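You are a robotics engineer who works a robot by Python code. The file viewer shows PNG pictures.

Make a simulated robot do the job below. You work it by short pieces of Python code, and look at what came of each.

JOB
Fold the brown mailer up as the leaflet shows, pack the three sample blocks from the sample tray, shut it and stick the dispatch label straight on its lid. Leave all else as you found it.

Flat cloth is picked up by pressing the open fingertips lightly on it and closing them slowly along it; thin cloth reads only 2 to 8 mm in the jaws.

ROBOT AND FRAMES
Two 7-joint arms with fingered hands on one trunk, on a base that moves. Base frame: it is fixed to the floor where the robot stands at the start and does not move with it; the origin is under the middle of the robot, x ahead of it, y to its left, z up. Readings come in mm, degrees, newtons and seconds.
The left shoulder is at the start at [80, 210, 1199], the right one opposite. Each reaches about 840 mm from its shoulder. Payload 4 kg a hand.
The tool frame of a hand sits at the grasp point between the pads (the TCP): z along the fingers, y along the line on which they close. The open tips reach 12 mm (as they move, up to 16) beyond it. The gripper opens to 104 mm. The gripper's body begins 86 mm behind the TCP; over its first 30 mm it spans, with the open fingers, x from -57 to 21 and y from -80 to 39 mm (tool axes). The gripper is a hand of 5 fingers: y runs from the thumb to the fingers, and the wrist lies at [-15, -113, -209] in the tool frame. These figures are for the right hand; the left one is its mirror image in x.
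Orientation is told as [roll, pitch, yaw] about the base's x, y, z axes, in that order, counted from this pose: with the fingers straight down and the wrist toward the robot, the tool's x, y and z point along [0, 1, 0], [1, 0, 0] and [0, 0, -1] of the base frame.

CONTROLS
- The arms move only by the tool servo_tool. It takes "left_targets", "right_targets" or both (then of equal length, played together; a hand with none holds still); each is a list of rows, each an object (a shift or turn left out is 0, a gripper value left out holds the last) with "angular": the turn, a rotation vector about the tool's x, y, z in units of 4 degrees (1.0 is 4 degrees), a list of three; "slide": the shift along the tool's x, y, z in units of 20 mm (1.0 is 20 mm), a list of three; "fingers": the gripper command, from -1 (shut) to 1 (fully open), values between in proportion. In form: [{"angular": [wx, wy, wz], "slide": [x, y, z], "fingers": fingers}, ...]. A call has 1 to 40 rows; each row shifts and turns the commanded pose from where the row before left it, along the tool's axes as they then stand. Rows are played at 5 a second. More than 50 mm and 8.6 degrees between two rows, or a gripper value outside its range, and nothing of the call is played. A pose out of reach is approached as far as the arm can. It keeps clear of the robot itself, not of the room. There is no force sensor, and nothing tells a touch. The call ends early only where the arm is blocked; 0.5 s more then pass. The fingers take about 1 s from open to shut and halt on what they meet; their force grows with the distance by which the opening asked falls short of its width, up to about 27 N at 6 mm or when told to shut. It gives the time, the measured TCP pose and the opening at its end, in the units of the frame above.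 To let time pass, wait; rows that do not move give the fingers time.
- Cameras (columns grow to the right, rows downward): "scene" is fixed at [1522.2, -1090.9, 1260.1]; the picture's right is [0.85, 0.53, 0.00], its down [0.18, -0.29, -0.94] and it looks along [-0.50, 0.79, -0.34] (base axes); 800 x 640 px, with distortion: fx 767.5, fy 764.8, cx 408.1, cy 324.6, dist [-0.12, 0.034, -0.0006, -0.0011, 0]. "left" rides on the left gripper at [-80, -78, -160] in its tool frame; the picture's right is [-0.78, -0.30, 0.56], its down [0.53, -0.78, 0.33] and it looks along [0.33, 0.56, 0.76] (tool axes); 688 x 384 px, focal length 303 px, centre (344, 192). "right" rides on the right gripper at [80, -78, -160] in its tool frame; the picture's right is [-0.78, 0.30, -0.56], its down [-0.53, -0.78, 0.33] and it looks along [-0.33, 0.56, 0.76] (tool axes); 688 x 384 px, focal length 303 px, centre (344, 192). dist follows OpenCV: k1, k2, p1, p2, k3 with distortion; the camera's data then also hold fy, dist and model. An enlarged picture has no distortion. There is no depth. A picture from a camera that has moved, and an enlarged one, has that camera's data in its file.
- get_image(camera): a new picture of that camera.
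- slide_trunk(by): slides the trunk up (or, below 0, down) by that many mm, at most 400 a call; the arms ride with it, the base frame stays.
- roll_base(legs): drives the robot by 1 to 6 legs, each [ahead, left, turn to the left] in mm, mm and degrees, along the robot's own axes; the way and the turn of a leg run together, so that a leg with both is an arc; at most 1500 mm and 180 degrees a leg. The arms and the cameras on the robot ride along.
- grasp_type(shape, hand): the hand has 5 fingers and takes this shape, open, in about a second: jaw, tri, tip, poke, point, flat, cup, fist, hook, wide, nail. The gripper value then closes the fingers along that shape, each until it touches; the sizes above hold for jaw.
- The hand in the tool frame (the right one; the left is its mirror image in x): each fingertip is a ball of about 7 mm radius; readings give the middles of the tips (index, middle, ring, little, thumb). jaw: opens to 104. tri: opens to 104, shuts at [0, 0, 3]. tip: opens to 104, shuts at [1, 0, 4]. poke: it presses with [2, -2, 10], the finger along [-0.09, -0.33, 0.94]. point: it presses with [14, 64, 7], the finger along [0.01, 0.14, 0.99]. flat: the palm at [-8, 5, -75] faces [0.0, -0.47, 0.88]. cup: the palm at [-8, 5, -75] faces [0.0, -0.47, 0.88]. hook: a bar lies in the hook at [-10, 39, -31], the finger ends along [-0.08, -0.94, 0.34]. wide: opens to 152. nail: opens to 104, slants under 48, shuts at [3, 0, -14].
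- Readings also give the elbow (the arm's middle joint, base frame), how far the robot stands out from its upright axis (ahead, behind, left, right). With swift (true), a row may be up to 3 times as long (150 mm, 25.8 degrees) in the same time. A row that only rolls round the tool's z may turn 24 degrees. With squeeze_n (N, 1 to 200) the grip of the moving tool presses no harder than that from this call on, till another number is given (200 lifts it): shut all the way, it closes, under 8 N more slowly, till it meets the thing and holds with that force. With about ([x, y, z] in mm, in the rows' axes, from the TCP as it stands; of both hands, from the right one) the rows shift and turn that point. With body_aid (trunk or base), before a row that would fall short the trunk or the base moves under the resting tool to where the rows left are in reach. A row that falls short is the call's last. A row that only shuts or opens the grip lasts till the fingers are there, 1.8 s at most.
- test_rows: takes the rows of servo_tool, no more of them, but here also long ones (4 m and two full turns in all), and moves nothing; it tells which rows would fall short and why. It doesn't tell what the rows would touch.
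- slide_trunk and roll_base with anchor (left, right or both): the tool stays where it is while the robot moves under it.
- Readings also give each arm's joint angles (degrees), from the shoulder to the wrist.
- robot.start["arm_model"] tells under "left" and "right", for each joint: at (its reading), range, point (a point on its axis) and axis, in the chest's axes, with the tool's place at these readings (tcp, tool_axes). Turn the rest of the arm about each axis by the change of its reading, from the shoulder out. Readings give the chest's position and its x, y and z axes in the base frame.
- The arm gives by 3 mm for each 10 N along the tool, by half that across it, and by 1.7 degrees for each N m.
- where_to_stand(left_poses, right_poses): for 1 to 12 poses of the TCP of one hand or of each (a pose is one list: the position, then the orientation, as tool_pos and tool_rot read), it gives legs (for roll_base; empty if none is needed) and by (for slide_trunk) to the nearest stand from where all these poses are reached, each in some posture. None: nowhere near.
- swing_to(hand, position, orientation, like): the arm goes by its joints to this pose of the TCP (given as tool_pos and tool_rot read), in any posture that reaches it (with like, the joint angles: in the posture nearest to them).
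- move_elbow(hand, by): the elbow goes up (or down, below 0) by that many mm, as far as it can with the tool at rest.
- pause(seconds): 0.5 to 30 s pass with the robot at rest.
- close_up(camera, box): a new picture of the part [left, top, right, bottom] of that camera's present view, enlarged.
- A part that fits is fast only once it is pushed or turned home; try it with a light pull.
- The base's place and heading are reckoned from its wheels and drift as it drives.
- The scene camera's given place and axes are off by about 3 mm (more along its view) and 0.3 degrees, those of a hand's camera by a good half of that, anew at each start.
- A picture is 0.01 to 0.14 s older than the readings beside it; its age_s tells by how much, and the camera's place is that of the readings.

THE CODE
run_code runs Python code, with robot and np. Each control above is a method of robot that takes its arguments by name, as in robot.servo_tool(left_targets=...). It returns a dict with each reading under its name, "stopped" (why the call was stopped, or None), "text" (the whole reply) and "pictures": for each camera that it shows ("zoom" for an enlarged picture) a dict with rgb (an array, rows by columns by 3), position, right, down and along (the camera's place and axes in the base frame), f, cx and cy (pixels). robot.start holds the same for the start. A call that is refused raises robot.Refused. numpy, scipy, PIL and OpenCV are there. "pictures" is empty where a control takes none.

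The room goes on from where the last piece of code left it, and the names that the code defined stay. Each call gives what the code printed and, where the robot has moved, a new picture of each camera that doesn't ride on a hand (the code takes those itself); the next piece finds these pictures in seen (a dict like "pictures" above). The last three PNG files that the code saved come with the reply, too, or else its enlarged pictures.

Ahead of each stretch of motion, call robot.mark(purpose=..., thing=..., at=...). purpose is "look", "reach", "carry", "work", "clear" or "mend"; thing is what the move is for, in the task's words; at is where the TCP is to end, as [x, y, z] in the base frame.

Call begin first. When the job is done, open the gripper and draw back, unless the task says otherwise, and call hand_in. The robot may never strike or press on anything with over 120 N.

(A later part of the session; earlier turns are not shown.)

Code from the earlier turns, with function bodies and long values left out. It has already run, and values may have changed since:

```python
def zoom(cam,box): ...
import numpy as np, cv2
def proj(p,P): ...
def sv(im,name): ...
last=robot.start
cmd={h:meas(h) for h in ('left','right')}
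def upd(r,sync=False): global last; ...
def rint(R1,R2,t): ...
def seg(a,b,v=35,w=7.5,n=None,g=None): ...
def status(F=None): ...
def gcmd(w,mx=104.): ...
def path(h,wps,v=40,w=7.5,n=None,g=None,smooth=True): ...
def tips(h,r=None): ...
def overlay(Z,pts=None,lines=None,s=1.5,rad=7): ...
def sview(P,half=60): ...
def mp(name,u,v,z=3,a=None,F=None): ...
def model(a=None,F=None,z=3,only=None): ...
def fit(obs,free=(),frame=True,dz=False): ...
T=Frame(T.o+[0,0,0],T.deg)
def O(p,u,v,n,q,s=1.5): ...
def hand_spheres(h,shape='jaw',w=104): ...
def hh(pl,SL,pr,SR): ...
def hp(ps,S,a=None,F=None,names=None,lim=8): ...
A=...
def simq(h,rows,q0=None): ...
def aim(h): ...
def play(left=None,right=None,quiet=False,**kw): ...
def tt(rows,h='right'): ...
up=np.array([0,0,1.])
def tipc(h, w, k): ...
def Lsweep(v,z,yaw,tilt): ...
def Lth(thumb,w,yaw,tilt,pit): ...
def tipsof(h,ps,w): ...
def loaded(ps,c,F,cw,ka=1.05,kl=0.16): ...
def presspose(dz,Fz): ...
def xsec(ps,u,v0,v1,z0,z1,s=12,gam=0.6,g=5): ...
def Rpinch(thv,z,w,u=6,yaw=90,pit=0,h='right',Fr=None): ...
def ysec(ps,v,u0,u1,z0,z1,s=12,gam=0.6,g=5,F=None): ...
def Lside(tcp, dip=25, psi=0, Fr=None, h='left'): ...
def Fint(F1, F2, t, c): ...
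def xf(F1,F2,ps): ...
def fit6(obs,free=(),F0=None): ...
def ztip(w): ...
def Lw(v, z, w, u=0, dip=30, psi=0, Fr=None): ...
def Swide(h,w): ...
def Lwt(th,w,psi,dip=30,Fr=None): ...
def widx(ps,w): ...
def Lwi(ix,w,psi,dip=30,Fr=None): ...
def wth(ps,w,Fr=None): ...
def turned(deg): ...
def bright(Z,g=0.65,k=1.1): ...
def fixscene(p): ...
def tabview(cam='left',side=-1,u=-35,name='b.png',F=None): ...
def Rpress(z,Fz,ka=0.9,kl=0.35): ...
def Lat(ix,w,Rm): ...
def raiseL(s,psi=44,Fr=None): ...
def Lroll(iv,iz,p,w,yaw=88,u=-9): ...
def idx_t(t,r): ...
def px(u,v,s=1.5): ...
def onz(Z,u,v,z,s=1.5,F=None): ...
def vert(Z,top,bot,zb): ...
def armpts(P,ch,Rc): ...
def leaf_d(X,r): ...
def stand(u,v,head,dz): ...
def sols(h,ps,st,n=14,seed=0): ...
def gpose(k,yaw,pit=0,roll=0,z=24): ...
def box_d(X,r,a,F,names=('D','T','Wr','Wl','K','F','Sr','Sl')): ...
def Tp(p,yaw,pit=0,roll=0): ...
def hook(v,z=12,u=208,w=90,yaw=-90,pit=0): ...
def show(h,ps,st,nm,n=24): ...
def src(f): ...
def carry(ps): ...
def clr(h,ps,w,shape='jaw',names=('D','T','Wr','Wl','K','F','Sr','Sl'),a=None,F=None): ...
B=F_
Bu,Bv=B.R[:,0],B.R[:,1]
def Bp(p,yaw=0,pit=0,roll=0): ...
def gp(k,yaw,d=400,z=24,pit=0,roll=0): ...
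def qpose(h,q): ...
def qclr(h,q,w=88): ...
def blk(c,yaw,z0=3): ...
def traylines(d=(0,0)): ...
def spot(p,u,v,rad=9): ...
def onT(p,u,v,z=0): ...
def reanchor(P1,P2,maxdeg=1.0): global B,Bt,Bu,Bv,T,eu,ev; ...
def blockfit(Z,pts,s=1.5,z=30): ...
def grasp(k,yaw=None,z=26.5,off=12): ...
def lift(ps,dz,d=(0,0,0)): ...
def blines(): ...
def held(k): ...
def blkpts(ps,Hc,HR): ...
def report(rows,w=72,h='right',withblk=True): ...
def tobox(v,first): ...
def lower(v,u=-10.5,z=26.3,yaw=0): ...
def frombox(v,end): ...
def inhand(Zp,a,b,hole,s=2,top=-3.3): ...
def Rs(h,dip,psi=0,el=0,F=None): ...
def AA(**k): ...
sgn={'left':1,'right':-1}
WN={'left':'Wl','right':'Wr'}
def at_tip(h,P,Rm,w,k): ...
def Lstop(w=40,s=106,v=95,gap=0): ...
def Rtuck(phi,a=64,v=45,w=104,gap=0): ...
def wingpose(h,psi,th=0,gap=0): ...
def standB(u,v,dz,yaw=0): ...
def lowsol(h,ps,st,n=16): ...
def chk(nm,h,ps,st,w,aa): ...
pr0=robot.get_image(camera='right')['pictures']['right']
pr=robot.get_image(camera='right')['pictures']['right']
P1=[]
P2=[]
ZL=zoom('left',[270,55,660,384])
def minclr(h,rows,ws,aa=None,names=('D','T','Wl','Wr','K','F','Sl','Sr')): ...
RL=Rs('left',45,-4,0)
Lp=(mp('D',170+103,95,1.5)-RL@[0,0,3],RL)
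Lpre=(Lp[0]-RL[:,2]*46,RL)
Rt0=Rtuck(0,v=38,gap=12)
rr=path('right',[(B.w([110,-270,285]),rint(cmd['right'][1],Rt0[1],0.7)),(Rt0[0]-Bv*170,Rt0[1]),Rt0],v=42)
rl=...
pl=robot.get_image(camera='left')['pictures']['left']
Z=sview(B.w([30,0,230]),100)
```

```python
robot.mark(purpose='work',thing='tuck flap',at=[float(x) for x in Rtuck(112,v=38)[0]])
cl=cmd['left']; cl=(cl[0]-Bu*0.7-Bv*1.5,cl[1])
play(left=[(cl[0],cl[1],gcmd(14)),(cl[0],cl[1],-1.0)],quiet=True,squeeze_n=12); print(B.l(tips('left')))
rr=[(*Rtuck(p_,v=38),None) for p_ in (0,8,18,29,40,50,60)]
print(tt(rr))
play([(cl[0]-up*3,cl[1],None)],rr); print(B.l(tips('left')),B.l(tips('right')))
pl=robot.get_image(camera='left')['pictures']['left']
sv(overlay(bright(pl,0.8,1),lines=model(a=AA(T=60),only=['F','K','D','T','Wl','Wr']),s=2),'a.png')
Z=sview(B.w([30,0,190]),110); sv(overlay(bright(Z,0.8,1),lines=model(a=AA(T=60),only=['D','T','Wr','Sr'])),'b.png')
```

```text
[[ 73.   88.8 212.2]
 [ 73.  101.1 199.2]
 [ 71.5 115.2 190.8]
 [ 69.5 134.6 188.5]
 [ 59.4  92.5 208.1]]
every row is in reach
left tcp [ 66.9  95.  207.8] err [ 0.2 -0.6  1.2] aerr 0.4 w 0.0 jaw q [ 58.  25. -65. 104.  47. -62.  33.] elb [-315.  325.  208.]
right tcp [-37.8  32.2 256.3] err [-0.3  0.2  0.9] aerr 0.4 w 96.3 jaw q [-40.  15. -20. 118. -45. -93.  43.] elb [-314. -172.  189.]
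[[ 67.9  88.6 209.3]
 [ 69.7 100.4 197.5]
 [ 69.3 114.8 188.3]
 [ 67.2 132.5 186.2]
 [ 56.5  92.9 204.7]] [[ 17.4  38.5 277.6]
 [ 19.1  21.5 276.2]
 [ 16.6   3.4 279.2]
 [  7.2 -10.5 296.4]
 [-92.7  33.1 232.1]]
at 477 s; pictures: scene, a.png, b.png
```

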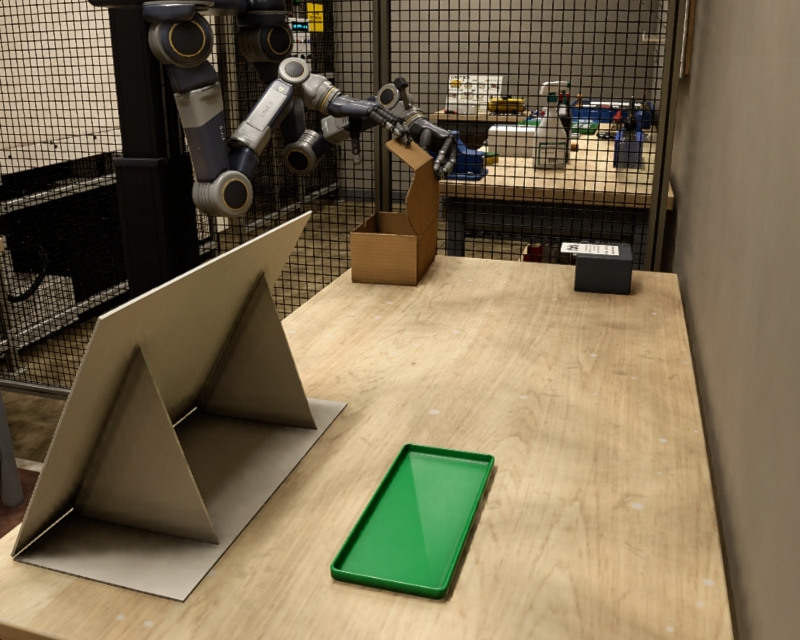

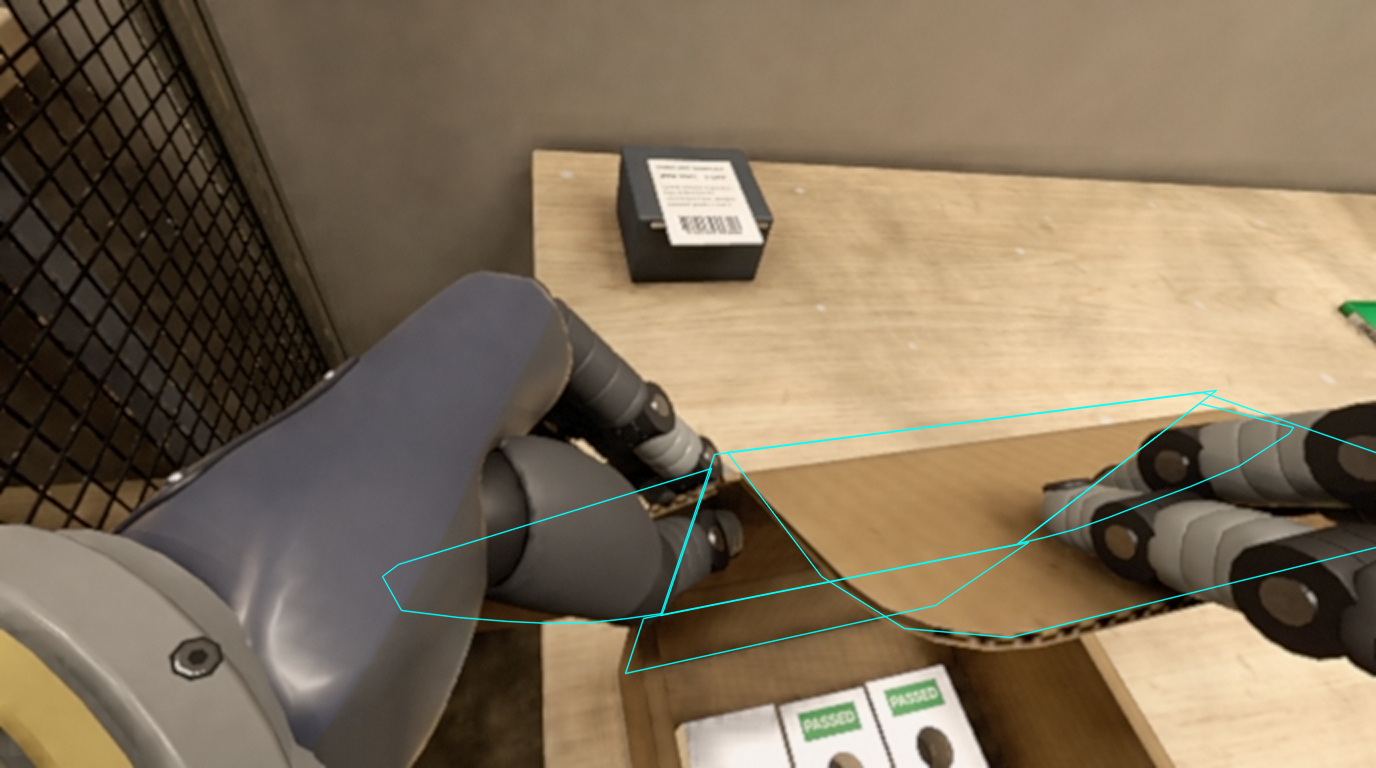

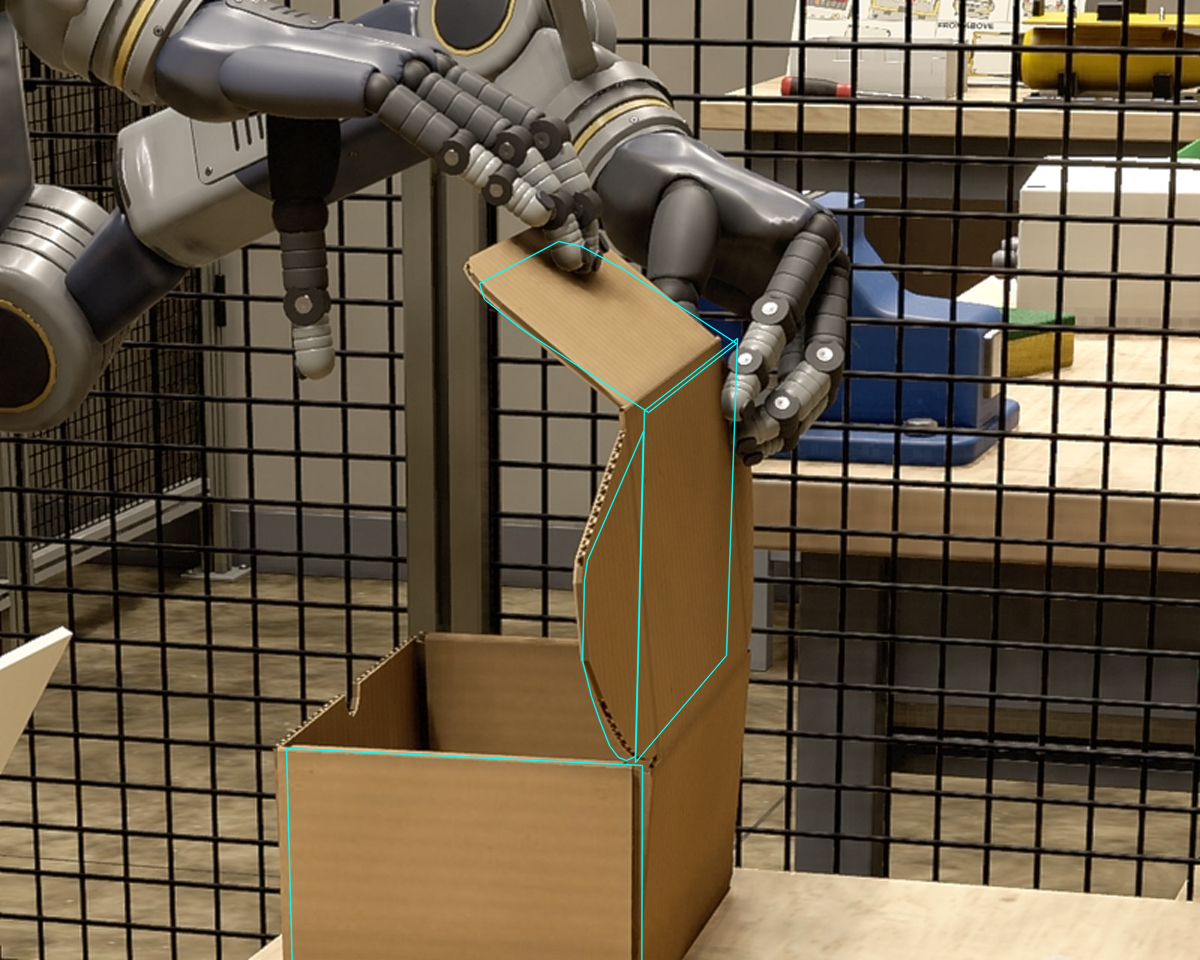

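```python
rr=[(Rtuck(p_,v=38)[0]-Bu*d,Rtuck(p_,v=38)[1],None) for p_,d in ((71,2),(82,4),(93,5),(103,5),(111,5),(114,5))]
print(tt(rr))
play(right=rr); print(B.l(tips('left')),B.l(tips('right')))
pl=robot.get_image(camera='left')['pictures']['left']
sv(overlay(bright(pl,0.8,1),lines=model(a=AA(T=112),only=['F','K','D','T','Wl','Wr']),s=2),'a.png')
Z=sview(B.w([30,0,170]),100); sv(overlay(bright(Z,0.8,1),lines=model(a=AA(T=112),only=['D','T','Wr','Sr'])),'b.png')
```

```text
every row is in reach
left tcp [ 67.9  96.4 209.3] err [1.2 0.8 2.7] aerr 0.4 w 0.0 jaw q [ 58.  25. -65. 104.  47. -62.  34.] elb [-315.  323.  215.]
right tcp [-53.   30.9 190.5] err [-1.8 -1.1  0.8] aerr 0.4 w 97.7 jaw q [-41.  -2. -24. 112. -62. -75.  62.] elb [-382. -231.  189.]
[[ 69.9  89.4 210.8]
 [ 70.4 102.  199.3]
 [ 70.3 116.2 189.9]
 [ 68.2 134.  187.8]
 [ 58.9  93.3 206.3]] [[  -5.8   36.2  216.3]
 [  -2.    19.7  219.4]
 [  -1.2    2.3  221.9]
 [ -14.9  -11.7  237.3]
 [-103.3   31.7  157.8]]
at 479 s; pictures: scene, a.png, b.png
```

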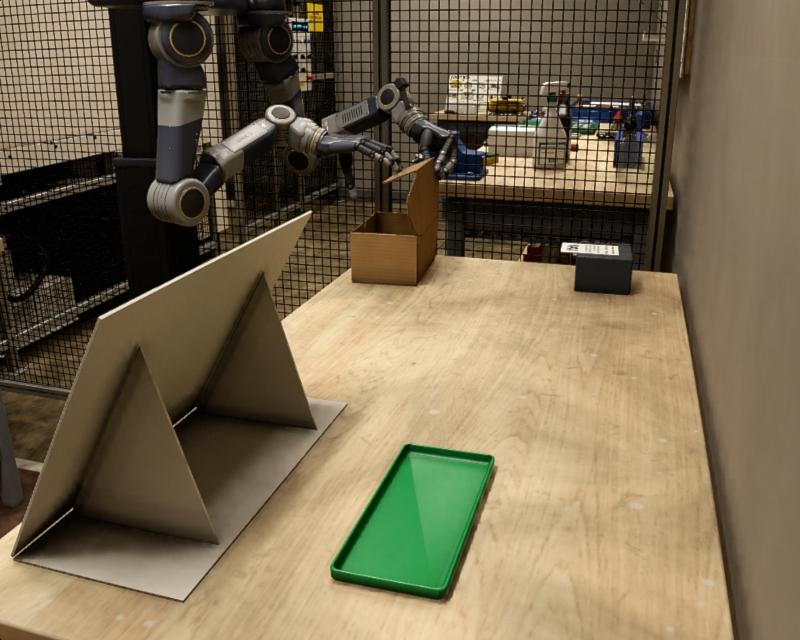

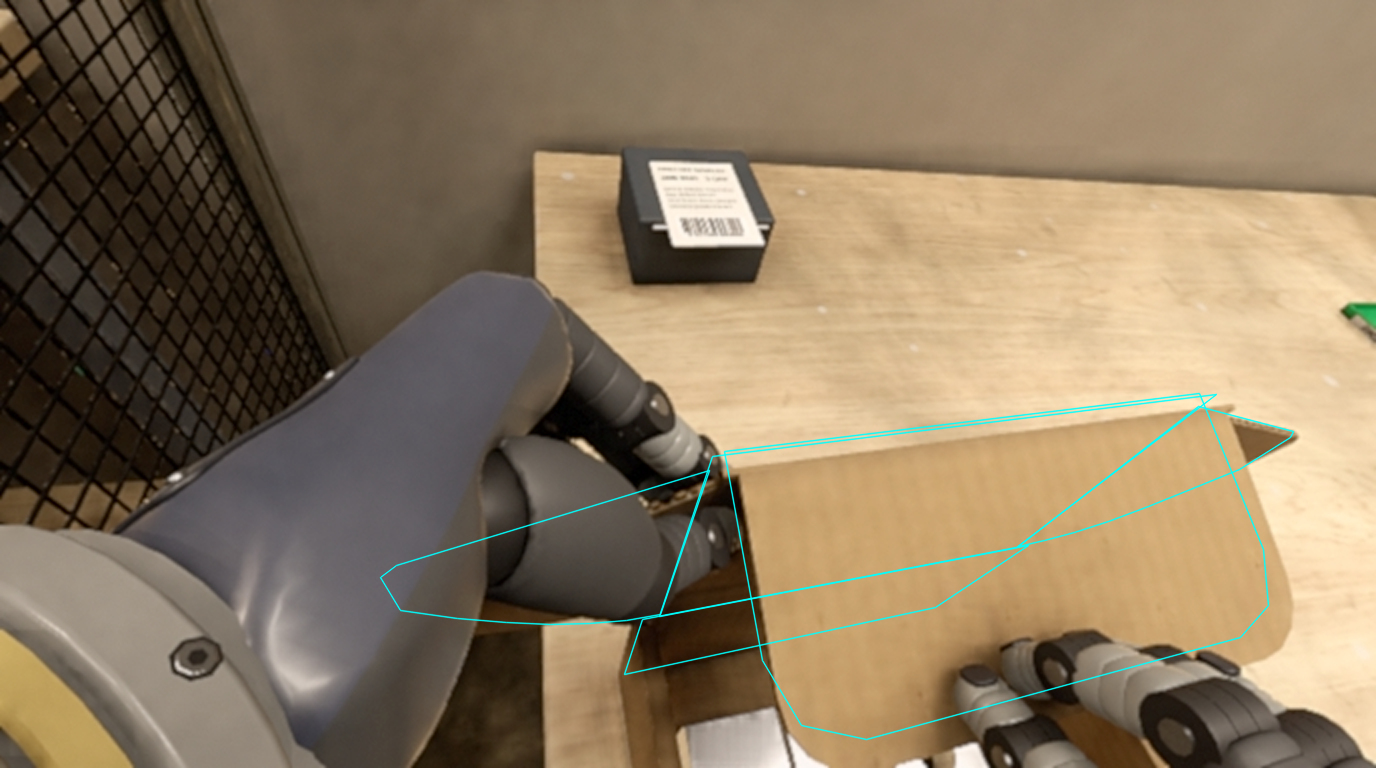

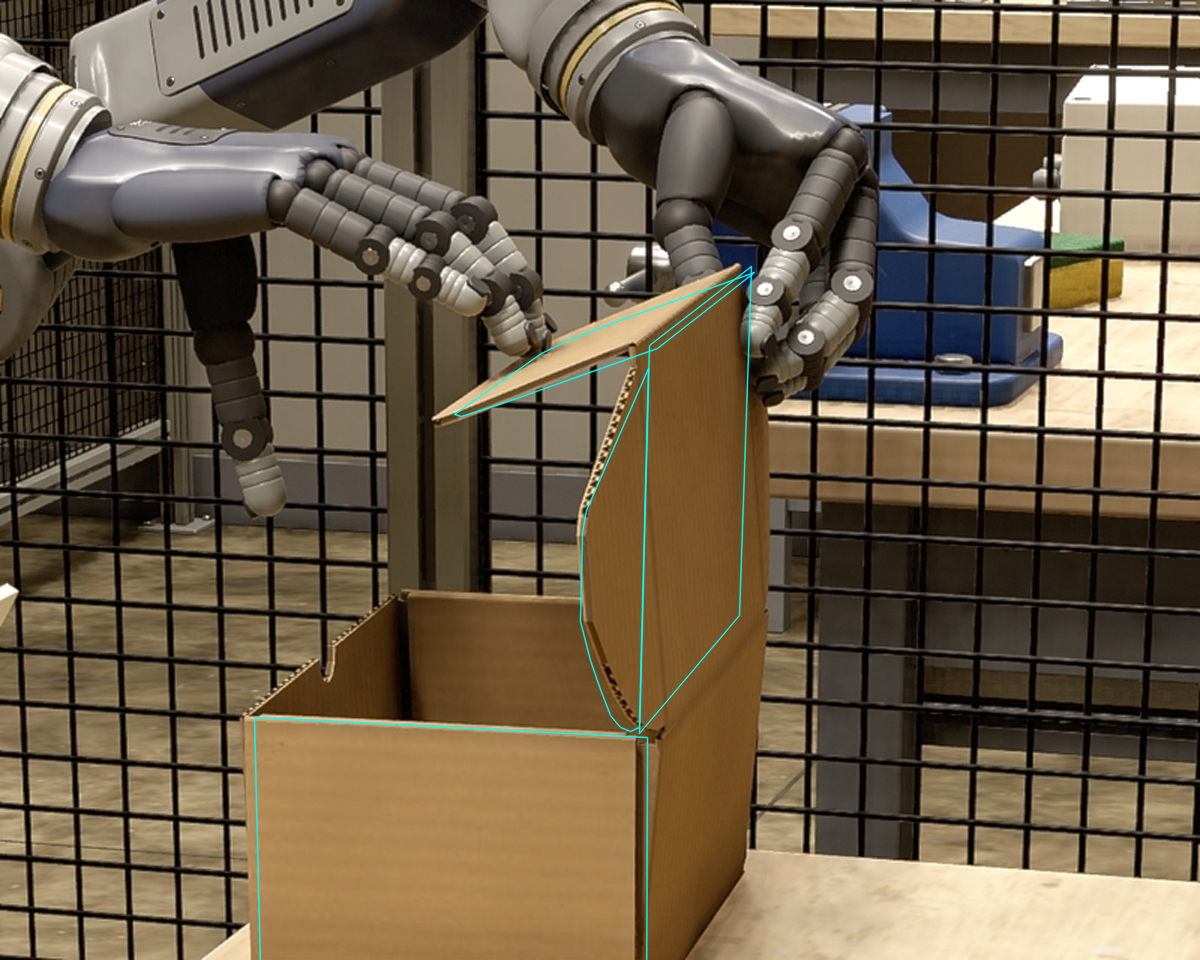

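```python
s=1.5
obs=[O(Z,637,343,'D',(300,-97,0),s),O(Z,739,265,'D',(300,97,0),s),O(Z,662,735,'K',(170,-104.5,0),s),O(Z,767,611,'K',(170,104.5,0),s),O(Z,437,424,'T',(380,-68,1.5),s),O(Z,745,872,'base',(68.5,107.5,0),s),O(Z,245,714,'F',(-170,-104.5,0),s),O(Z,402,593,'F',(-170,104.5,1.5),s),
O(pl,1230,407,'D',(300,-97,0),2),O(pl,733,470,'D',(300,97,0),2),O(pl,1296,434,'Wr',(256,-191.5,1.5),2)]
F_,a1=fit(obs,free=('F','K','D','T','Wr'),frame=False)
a_rest=dict(a1); a_rest.update(T=76,K=88,D=a1['D']-4)
def wingpose(h,psi,th=0,gap=0,a0=None):
    aa=dict(a0 or A); aa['D']=aa['D']+th; aa[WN[h]]=psi; hh_=np.interp(psi,[0,50,100],[70,66,50]); s=np.interp(psi,[0,50,100],[58,62,84])+th*0.15
    w=np.interp(psi,[0,50,80,100],[84,80,68,60]); Rm=Rs(h,58,np.interp(psi,[0,100],[0,12]),0.6*th)
    ps=at_tip(h,mp(WN[h],170+s,sgn[h]*(96.5+hh_),-8.3-gap,a=aa),Rm,w,4); return ps,w,aa
WR0=wingpose('right',0,gap=14,a0=a_rest)[0]; WL0=wingpose('left',0,gap=14,a0=a_rest)[0]
c0=cmd['right']
rr=path('right',[(c0[0]+up*45-Bu*2,c0[1]),(B.w([-35,-15,290]),c0[1]),(B.w([50,-130,292]),rint(c0[1],WR0[1],0.55)),(B.w([135,-185,240]),WR0[1]),WR0],v=38,g=gcmd(84))
cl=cmd['left']; cl=(cl[0]+up*3,cl[1])
cm=cmd['left']; cmd['left']=cl
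rl=[(*cm,None)]*2+[(*cl,gcmd(30))]*2+path('left',[(cl[0]-cl[1][:,2]*50,cl[1]),(B.w([110,158,250]),rint(cl[1],WL0[1],0.7)),(B.w([138,172,215]),WL0[1]),WL0],n=len(rr)-4); cmd['left']=cm
rl=[(x[0],x[1],gcmd(84) if i>=7 else x[2]) for i,x in enumerate(rl)]
print(len(rr),tt(rr),tt(rl,'left')); print(minclr('right',rr,90,a_rest)); print(minclr('left',rl,[4,4,20,30,30,30,30,45,60,75]+[84]*(len(rl)-10),a_rest))
for x,o in zip(rl,simq('left',rl)):
    Ap=armpts(o[2],np.zeros(3),np.eye(3)); print(B.l(x[0]).round(),o[0].round(),T.l(o[2][3]).round(),round((T.l(Ap[:,:3])[:,1]+Ap[:,3]).max()))
```

```text
fit [-95.  264.8   0. ] turn 4.08 {'F': np.float64(88.5), 'K': np.float64(87.6), 'D': np.float64(7.3), 'T': np.float64(109.5), 'Wr': np.float64(-0.4)} res [1.4 0.8 1.6 0.7 0.5 3.4 1.8 1.4 1.6 4.7 2.9]
12 every row is in reach every row is in reach
T-7 T23 T52 T44 T26 T22 T38 T49 Wr37 Wr30 Wr7 Wr10
Wl-2 Wl-2 Wl6 Wl11 Wl10 Wl16 Wl24 Wl31 Wl22 Wl17 Wl12 Wl14
[ 67.  96. 207.] [ 57.  24. -64. 104.  47. -62.  33.] [-433.  560.  209.] 615
[ 67.  96. 207.] [ 56.  23. -62. 104.  46. -63.  32.] [-433.  556.  207.] 611
[ 67.  96. 210.] [ 55.  23. -61. 104.  46. -64.  32.] [-432.  554.  207.] 609
[ 67.  96. 210.] [ 55.  23. -60. 104.  46. -64.  32.] [-432.  552.  206.] 607
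[ 65. 113. 227.] [ 56.  25. -58. 105.  49. -67.  32.] [-428.  562.  210.] 617
[ 64. 131. 245.] [ 57.  28. -56. 106.  52. -70.  32.] [-423.  574.  216.] 629
[ 86. 144. 247.] [ 54.  36. -56. 101.  54. -70.  32.] [-399.  600.  236.] 655
[107. 156. 250.] [ 51.  42. -56.  96.  56. -70.  31.] [-376.  621.  258.] 676
[123. 165. 234.] [ 50.  44. -57.  91.  56. -67.  28.] [-368.  625.  265.] 680
[138. 172. 215.] [ 49.  46. -58.  86.  56. -65.  25.] [-361.  627.  269.] 682
[141. 170. 190.] [ 49.  43. -59.  84.  55. -62.  23.] [-367.  620.  261.] 675
[143. 168. 165.] [ 48.  41. -60.  81.  55. -59.  20.] [-371.  612.  254.] 667
at 479 s; pictures: scene
```

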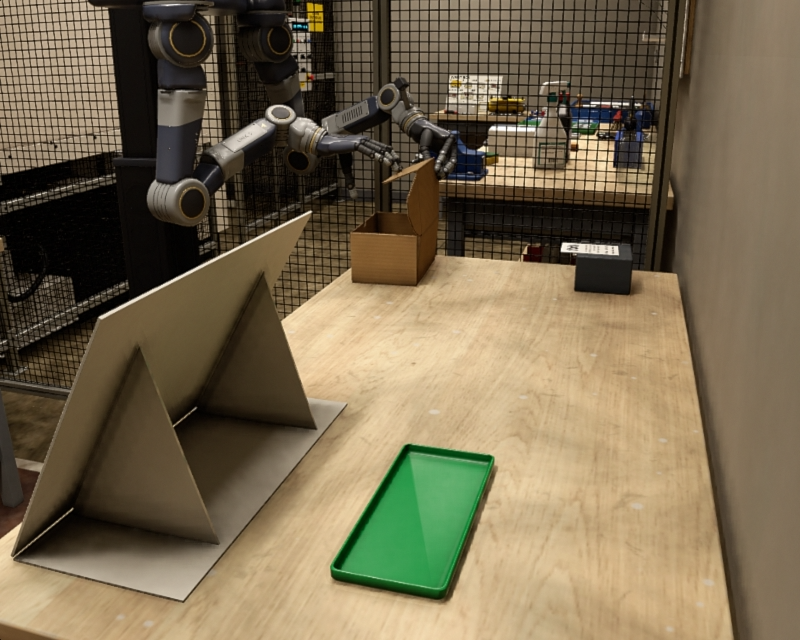

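```python
robot.mark(purpose='reach',thing='lid wings',at=[float(x) for x in WL0[0]])
r=upd(robot.move_elbow(hand='left',by=-25)); print(r['stopped']); status(B)
for x,o in zip(rl,simq('left',rl)):
    Ap=armpts(o[2],np.zeros(3),np.eye(3)); print(B.l(x[0]).round(),o[0].round(),T.l(o[2][3]).round(),round((T.l(Ap[:,:3])[:,1]+Ap[:,3]).max()))
r_,Pa=aim('left'); exp=cmd['left'][0]+np.array(last['left_fingertips'])@cmd['left'][1].T; print('robot aim - my cmd',B.R.T@(Pa-exp).mean(0))
```

```text
None
left tcp [ 67.9  96.4 209.1] err [1.2 0.8 2.5] aerr 0.5 w 0.0 jaw q [ 25.  14. -22. 104.  40. -72.  22.] elb [-319.  240.  192.]
right tcp [-52.   31.7 189.7] err [-0.8 -0.3 -0. ] aerr 0.3 w 95.4 jaw q [-41.  -2. -24. 112. -62. -75.  62.] elb [-382. -231.  189.]
[ 67.  96. 207.] [ 25.  14. -22. 104.  40. -72.  22.] [-428.  485.  191.] 551
[ 67.  96. 207.] [ 26.  14. -23. 104.  40. -72.  22.] [-428.  486.  191.] 551
[ 67.  96. 210.] [ 27.  15. -24. 104.  40. -72.  22.] [-427.  488.  192.] 551
[ 67.  96. 210.] [ 28.  15. -25. 104.  40. -72.  23.] [-427.  489.  192.] 551
[ 65. 113. 227.] [ 31.  17. -25. 105.  43. -76.  23.] [-419.  499.  195.] 569
[ 64. 131. 245.] [ 34.  20. -26. 106.  45. -79.  24.] [-411.  511.  199.] 586
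[ 86. 144. 247.] [ 36.  27. -30. 101.  46. -80.  24.] [-387.  536.  211.] 593
[107. 156. 250.] [ 37.  34. -33.  96.  47. -80.  23.] [-365.  560.  228.] 615
[123. 165. 234.] [ 38.  36. -37.  91.  47. -76.  21.] [-360.  570.  235.] 625
[138. 172. 215.] [ 39.  38. -39.  87.  48. -73.  18.] [-355.  577.  240.] 632
[141. 170. 190.] [ 39.  36. -42.  84.  48. -69.  16.] [-362.  574.  235.] 629
[143. 168. 165.] [ 40.  34. -43.  81.  48. -65.  14.] [-368.  571.  231.] 626
robot aim - my cmd [1.  0.3 0.9]
at 481 s; pictures: scene
```

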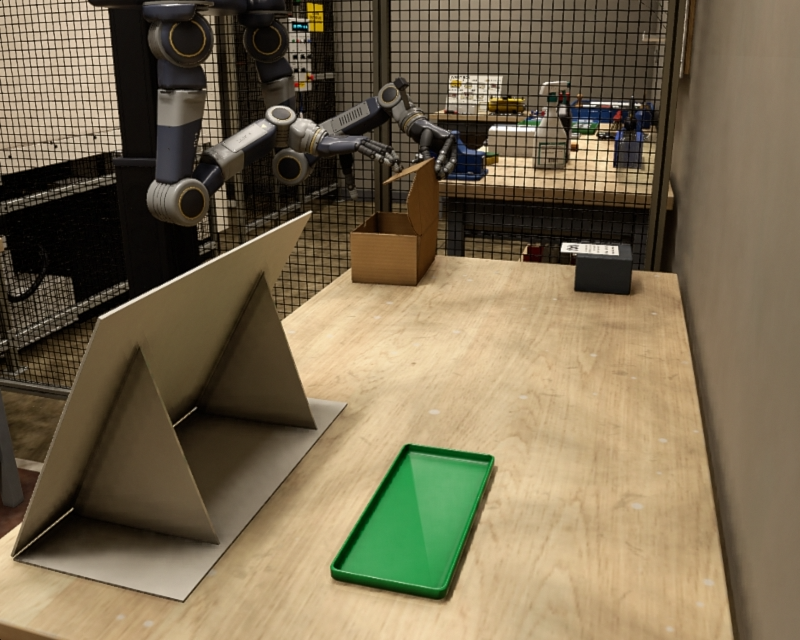

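```python
c0=cmd['right']
rr=[(c0[0]+up*18,c0[1],None)]; cm=cmd['right']; cmd['right']=rr[0][:2]
rr+=path('right',[(c0[0]+up*48-Bu*2,c0[1]),(B.w([-35,-15,290]),c0[1]),(B.w([50,-130,292]),rint(c0[1],WR0[1],0.55)),(B.w([132,-180,245]),WR0[1])],v=38,g=gcmd(84)); cmd['right']=cm
cm=cmd['left']; cl=(cm[0]+up*3,cm[1]); cmd['left']=cl
rl=[(*cm,None)]*3+[(*cl,gcmd(30))]*2+path('left',[(cl[0]-cl[1][:,2]*50,cl[1]),(B.w([105,156,252]),rint(cl[1],WL0[1],0.7)),(B.w([132,170,240]),WL0[1])],n=6); cmd['left']=cm
rl=[(x[0],x[1],gcmd(84) if i>=9 else x[2]) for i,x in enumerate(rl)]
print(len(rr),len(rl),tt(rr),tt(rl,'left')); print(minclr('right',rr,90,a_rest)); print(minclr('left',rl,[4,4,4,20,30,30,30,30,30,55,80],a_rest))
play(rl,rr,squeeze_n=200)
pl=robot.get_image(camera='left')['pictures']['left']; pr=robot.get_image(camera='right')['pictures']['right']
ML=model(a=a_rest,only=['F','K','D','T','Wl','Wr'])
sv(np.vstack([overlay(bright(pl,0.8,1),lines=ML,s=1.5),overlay(bright(pr,0.8,1),lines=ML,s=1.5)]),'a.png')
Z=sview(B.w([30,0,150]),100); sv(overlay(bright(Z,0.8,1),lines=model(a=a_rest,only=['D','T','Wr','Sr'])),'b.png')
```

```text
11 11 every row is in reach every row is in reach
T-7 T6 T33 T57 T41 T24 T22 T38 T47 Wr40 Wr34
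Wl-2 Wl-2 Wl-2 Wl6 Wl11 Wl10 Wl13 Wl24 Wl29 Wl31 Wl28
left tcp [132.9 169.9 239.4] err [ 0.9 -0.1 -0.6] aerr 0.5 w 85.5 jaw q [ 26.  35. -20.  90.  40. -82.  15.] elb [-225.  290.  230.]
right tcp [ 133.9 -178.7  243.6] err [ 1.9  1.3 -1.4] aerr 0.2 w 82.7 jaw q [  3.  36.  15.  90.  28. -92.   2.] elb [-202. -209.  232.]
at 487 s; pictures: scene, a.png, b.png
```

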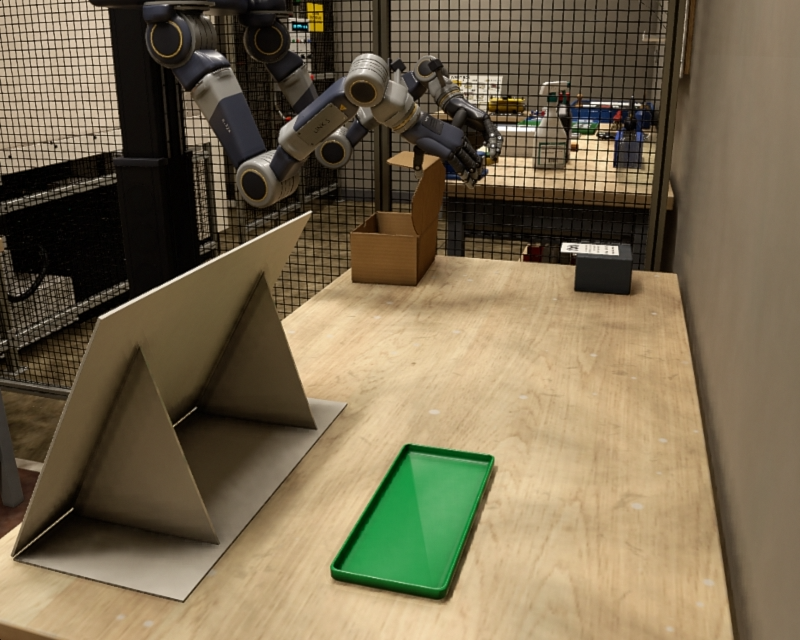

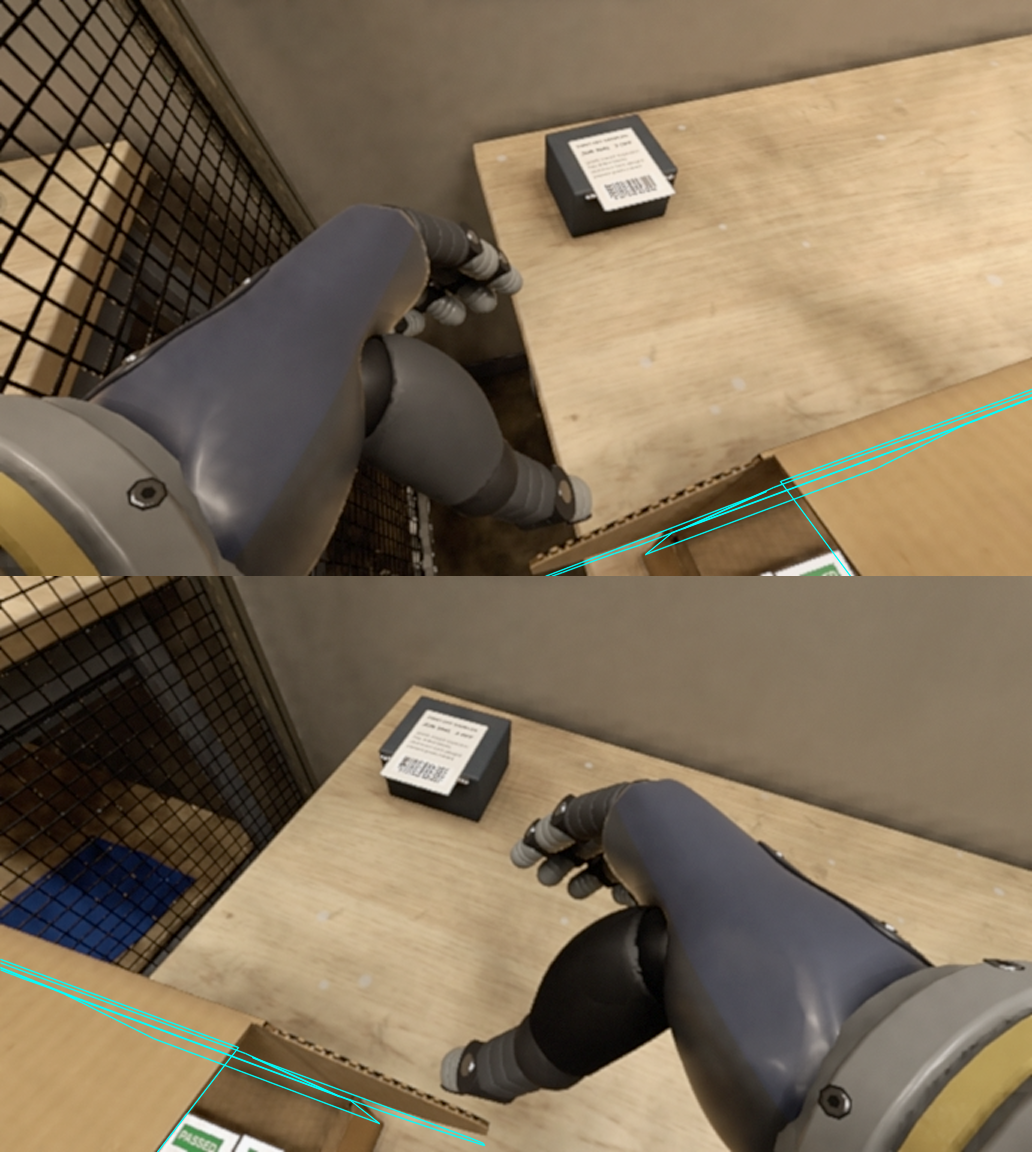

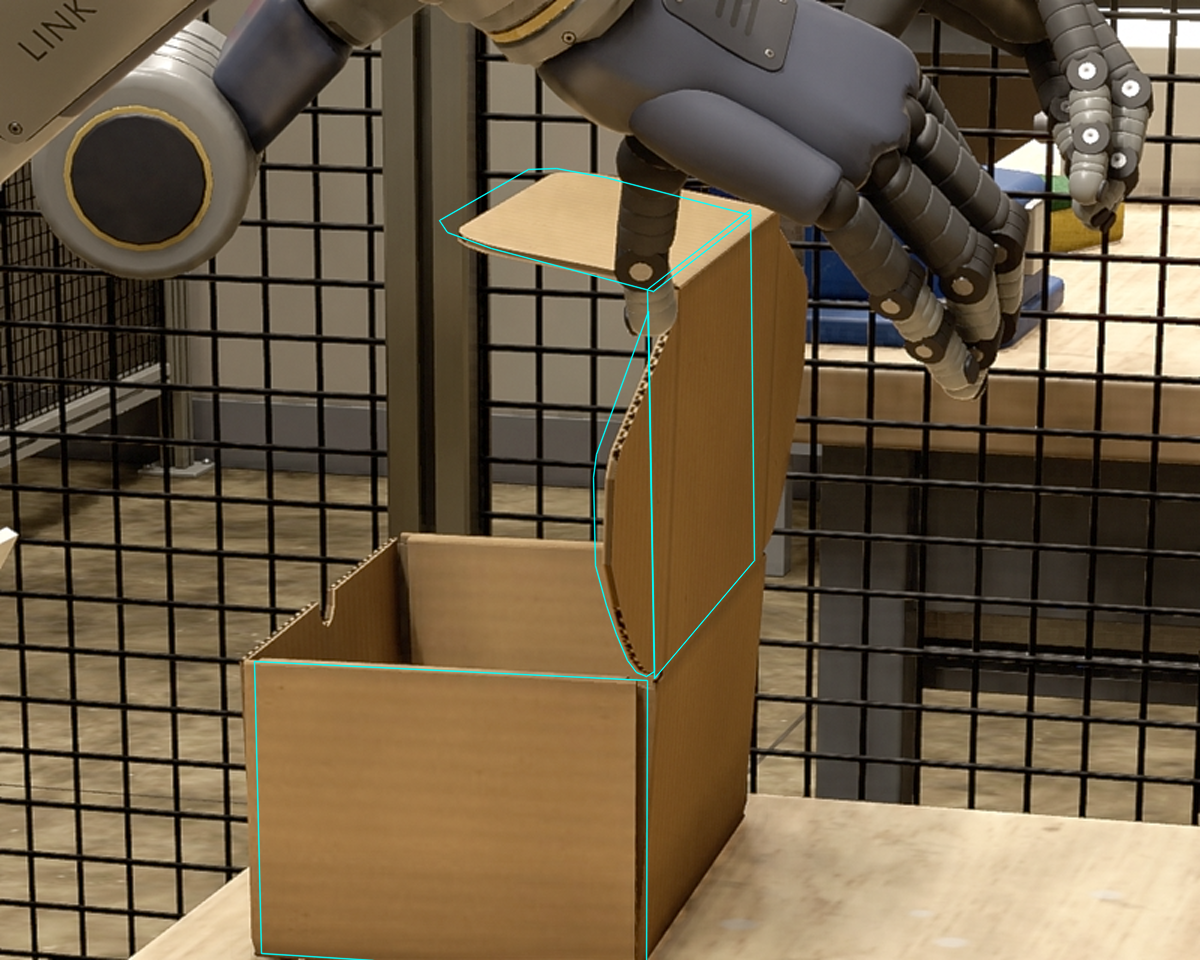

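```python
s=1.5
pr2=dict(pr)
obs=[O(Z,677,287,'D',(300,-97,0),s),O(Z,777,212,'D',(300,97,0),s),O(Z,657,680,'K',(170,-104.5,0),s),O(Z,766,555,'K',(170,104.5,0),s),O(Z,459,234,'T',(378,-76,1.5),s),O(Z,745,817,'base',(68.5,107.5,0),s),O(Z,245,659,'F',(-170,-104.5,0),s),O(Z,402,536,'F',(-170,104.5,1.5),s),
O(Z,606,560,'Wr',(228,-191.5,1.5),s),O(pl,762,456,'D',(300,97,1.5),s),O(pl,532,560,'Wl',(259,189,1.5),s),O(pr,262,1022-576,'D',(300,-97,1.5),s),O(pr,487,1124-576,'Wr',(259,-189,1.5),s),O(pr,380,1124-576,'base',(68.5,-108.5,0),s)]
F_,a1=fit(obs,free=('F','K','D','T','Wr','Wl'),frame=True)
B=F_; Bu,Bv=B.R[:,0],B.R[:,1]; A.update(a1)
cL=proj(pl,T.w([315,277,75]))[0]; cR=proj(pr,T.w([315,277,75]))[0]
ZlabL=zoom('left',[cL[0]-62,cL[1]-45,cL[0]+62,cL[1]+45]); ZlabR=zoom('right',[cR[0]-62,cR[1]-45,cR[0]+62,cR[1]+45])
for h in ('left','right'):
    rows=path(h,[wingpose(h,0,gap=22)[0]],n=3); print(minclr(h,rows,84),hp(rows[-1],hand_spheres(h,'jaw',84),names=(WN[h],),lim=25))
    for psi in (0,15,30,50,70,85,100):
        ps,w,aa=wingpose(h,psi); print(h,psi,B.l(ps[0]).round(),hp(ps,hand_spheres(h,'jaw',w),aa,names=('D','T','Wl','Wr','K','Sl','Sr'),lim=10))
```

```text
fit [-98.2 264.7   0. ] turn 3.91 {'F': np.float64(90.2), 'K': np.float64(86.4), 'D': np.float64(1.3), 'T': np.float64(82.9), 'Wr': np.float64(-0.3), 'Wl': np.float64(0.7)} res [1.4 1.4 1.2 0.7 0.8 1.3 1.1 1.4 2.2 2.5 0.8 2.5 1.8 2.8]
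Wl9 Wl14 Wl23 {'Wl': (22.8, [0, -50, 2])}
left 0 [136. 168. 164.] {'Wl': (0.0, [0, -50, 2])}
left 15 [117. 165. 166.] {'Wl': (-0.0, [0, -49, 2])}
left 30 [100. 158. 168.] {'Wl': (0.0, [0, -49, 2])}
left 50 [ 80. 143. 170.] {'Wl': (0.0, [0, -48, 2])}
left 70 [ 68. 121. 179.] {'Wl': (-0.0, [0, -44, 2])}
left 85 [ 64. 105. 186.] {'Wl': (-0.0, [0, -41, 2])}
left 100 [ 64.  91. 192.] {'Wl': (-0.0, [0, -38, 2])}
Wr12 Wr13 Wr22 {'Wr': (21.6, [0, -50, 2])}
right 0 [ 136. -168.  164.] {'Wr': (0.0, [0, -50, 2])}
right 15 [ 117. -165.  166.] {'Wr': (-0.0, [0, -49, 2])}
right 30 [ 100. -158.  168.] {'Wr': (0.0, [0, -49, 2])}
right 50 [  80. -143.  170.] {'Wr': (0.0, [0, -48, 2])}
right 70 [  68. -121.  179.] {'Wr': (0.0, [0, -44, 2])}
right 85 [  64. -105.  186.] {'Wr': (0.0, [0, -41, 2])}
right 100 [ 64. -91. 192.] {'Wr': (-0.0, [0, -38, 2])}
at 487 s; pictures: 909_zoom.png, 910_zoom.png
```

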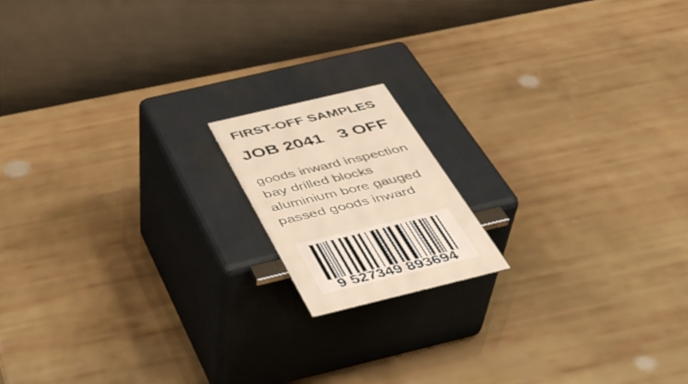

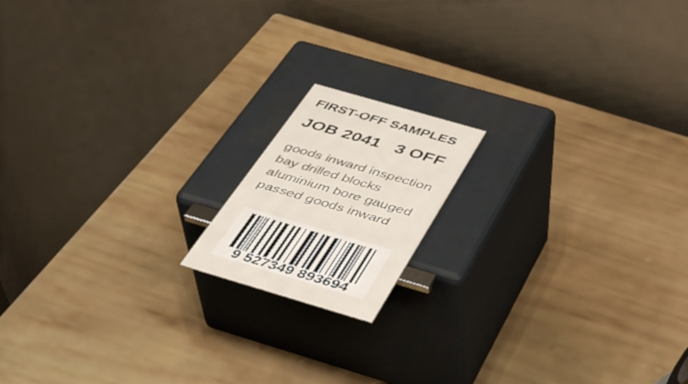

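```python
A0=dict(A)
def amid(t,dK=3.6,dD=3): a=dict(A0); a['K']+=dK*t; a['D']+=dD*t; return a
R_={}
for h in ('left','right'):
    p0=wingpose(h,0,gap=20)[0]
    rows=[(B.w([152,sgn[h]*173,222]),p0[1],None),(B.w([157,sgn[h]*170,192]),p0[1],None),(p0[0]+up*3-Bu*3,p0[1],None)]
    print(minclr(h,rows,84))
    for psi,t in ((0,0),(10,0.4),(20,0.8),(30,1),(40,1),(50,1)):
        ps,w,aa=wingpose(h,psi,a0=amid(t)); rows.append((*ps,gcmd(w)))
    R_[h]=rows; print(tt(rows,h))
robot.mark(purpose='work',thing='lid wings',at=[float(x) for x in wingpose('right',100,a0=amid(1))[0][0]])
play(R_['left'],R_['right']); print(B.l(tips('left'))[4],B.l(tips('right'))[4])
aa=amid(1); aa.update(Wl=50,Wr=50)
pl=robot.get_image(camera='left')['pictures']['left']; pr=robot.get_image(camera='right')['pictures']['right']
ML=model(a=aa,only=['F','K','D','T','Wl','Wr'])
sv(np.vstack([overlay(bright(pl,0.8,1),lines=ML,s=1.5),overlay(bright(pr,0.8,1),lines=ML,s=1.5)]),'a.png')
Z=sview(B.w([30,0,150]),100); sv(overlay(bright(Z,0.8,1),lines=model(a=aa,only=['D','T','Wr','Sr'])),'b.png')
```

```text
Wl21 Wl21 Wl18
every row is in reach
Wr20 Wr20 Wr17
every row is in reach
left tcp [ 66.  144.2 166.3] err [-0.3  1.4  1.1] aerr 0.2 w 77.9 jaw q [ 29.  18. -21.  98.  40. -80.   3.] elb [-301.  256.  193.]
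right tcp [  66.4 -143.1  163.6] err [ 0.2 -0.4 -1.6] aerr 0.2 w 80.4 jaw q [  0.  17.  15.  98.  34. -85.  -4.] elb [-291. -201.  193.]
[ 17.6 146.6 165. ] [  20.  -146.7  161.5]
at 490 s; pictures: scene, a.png, b.png
```

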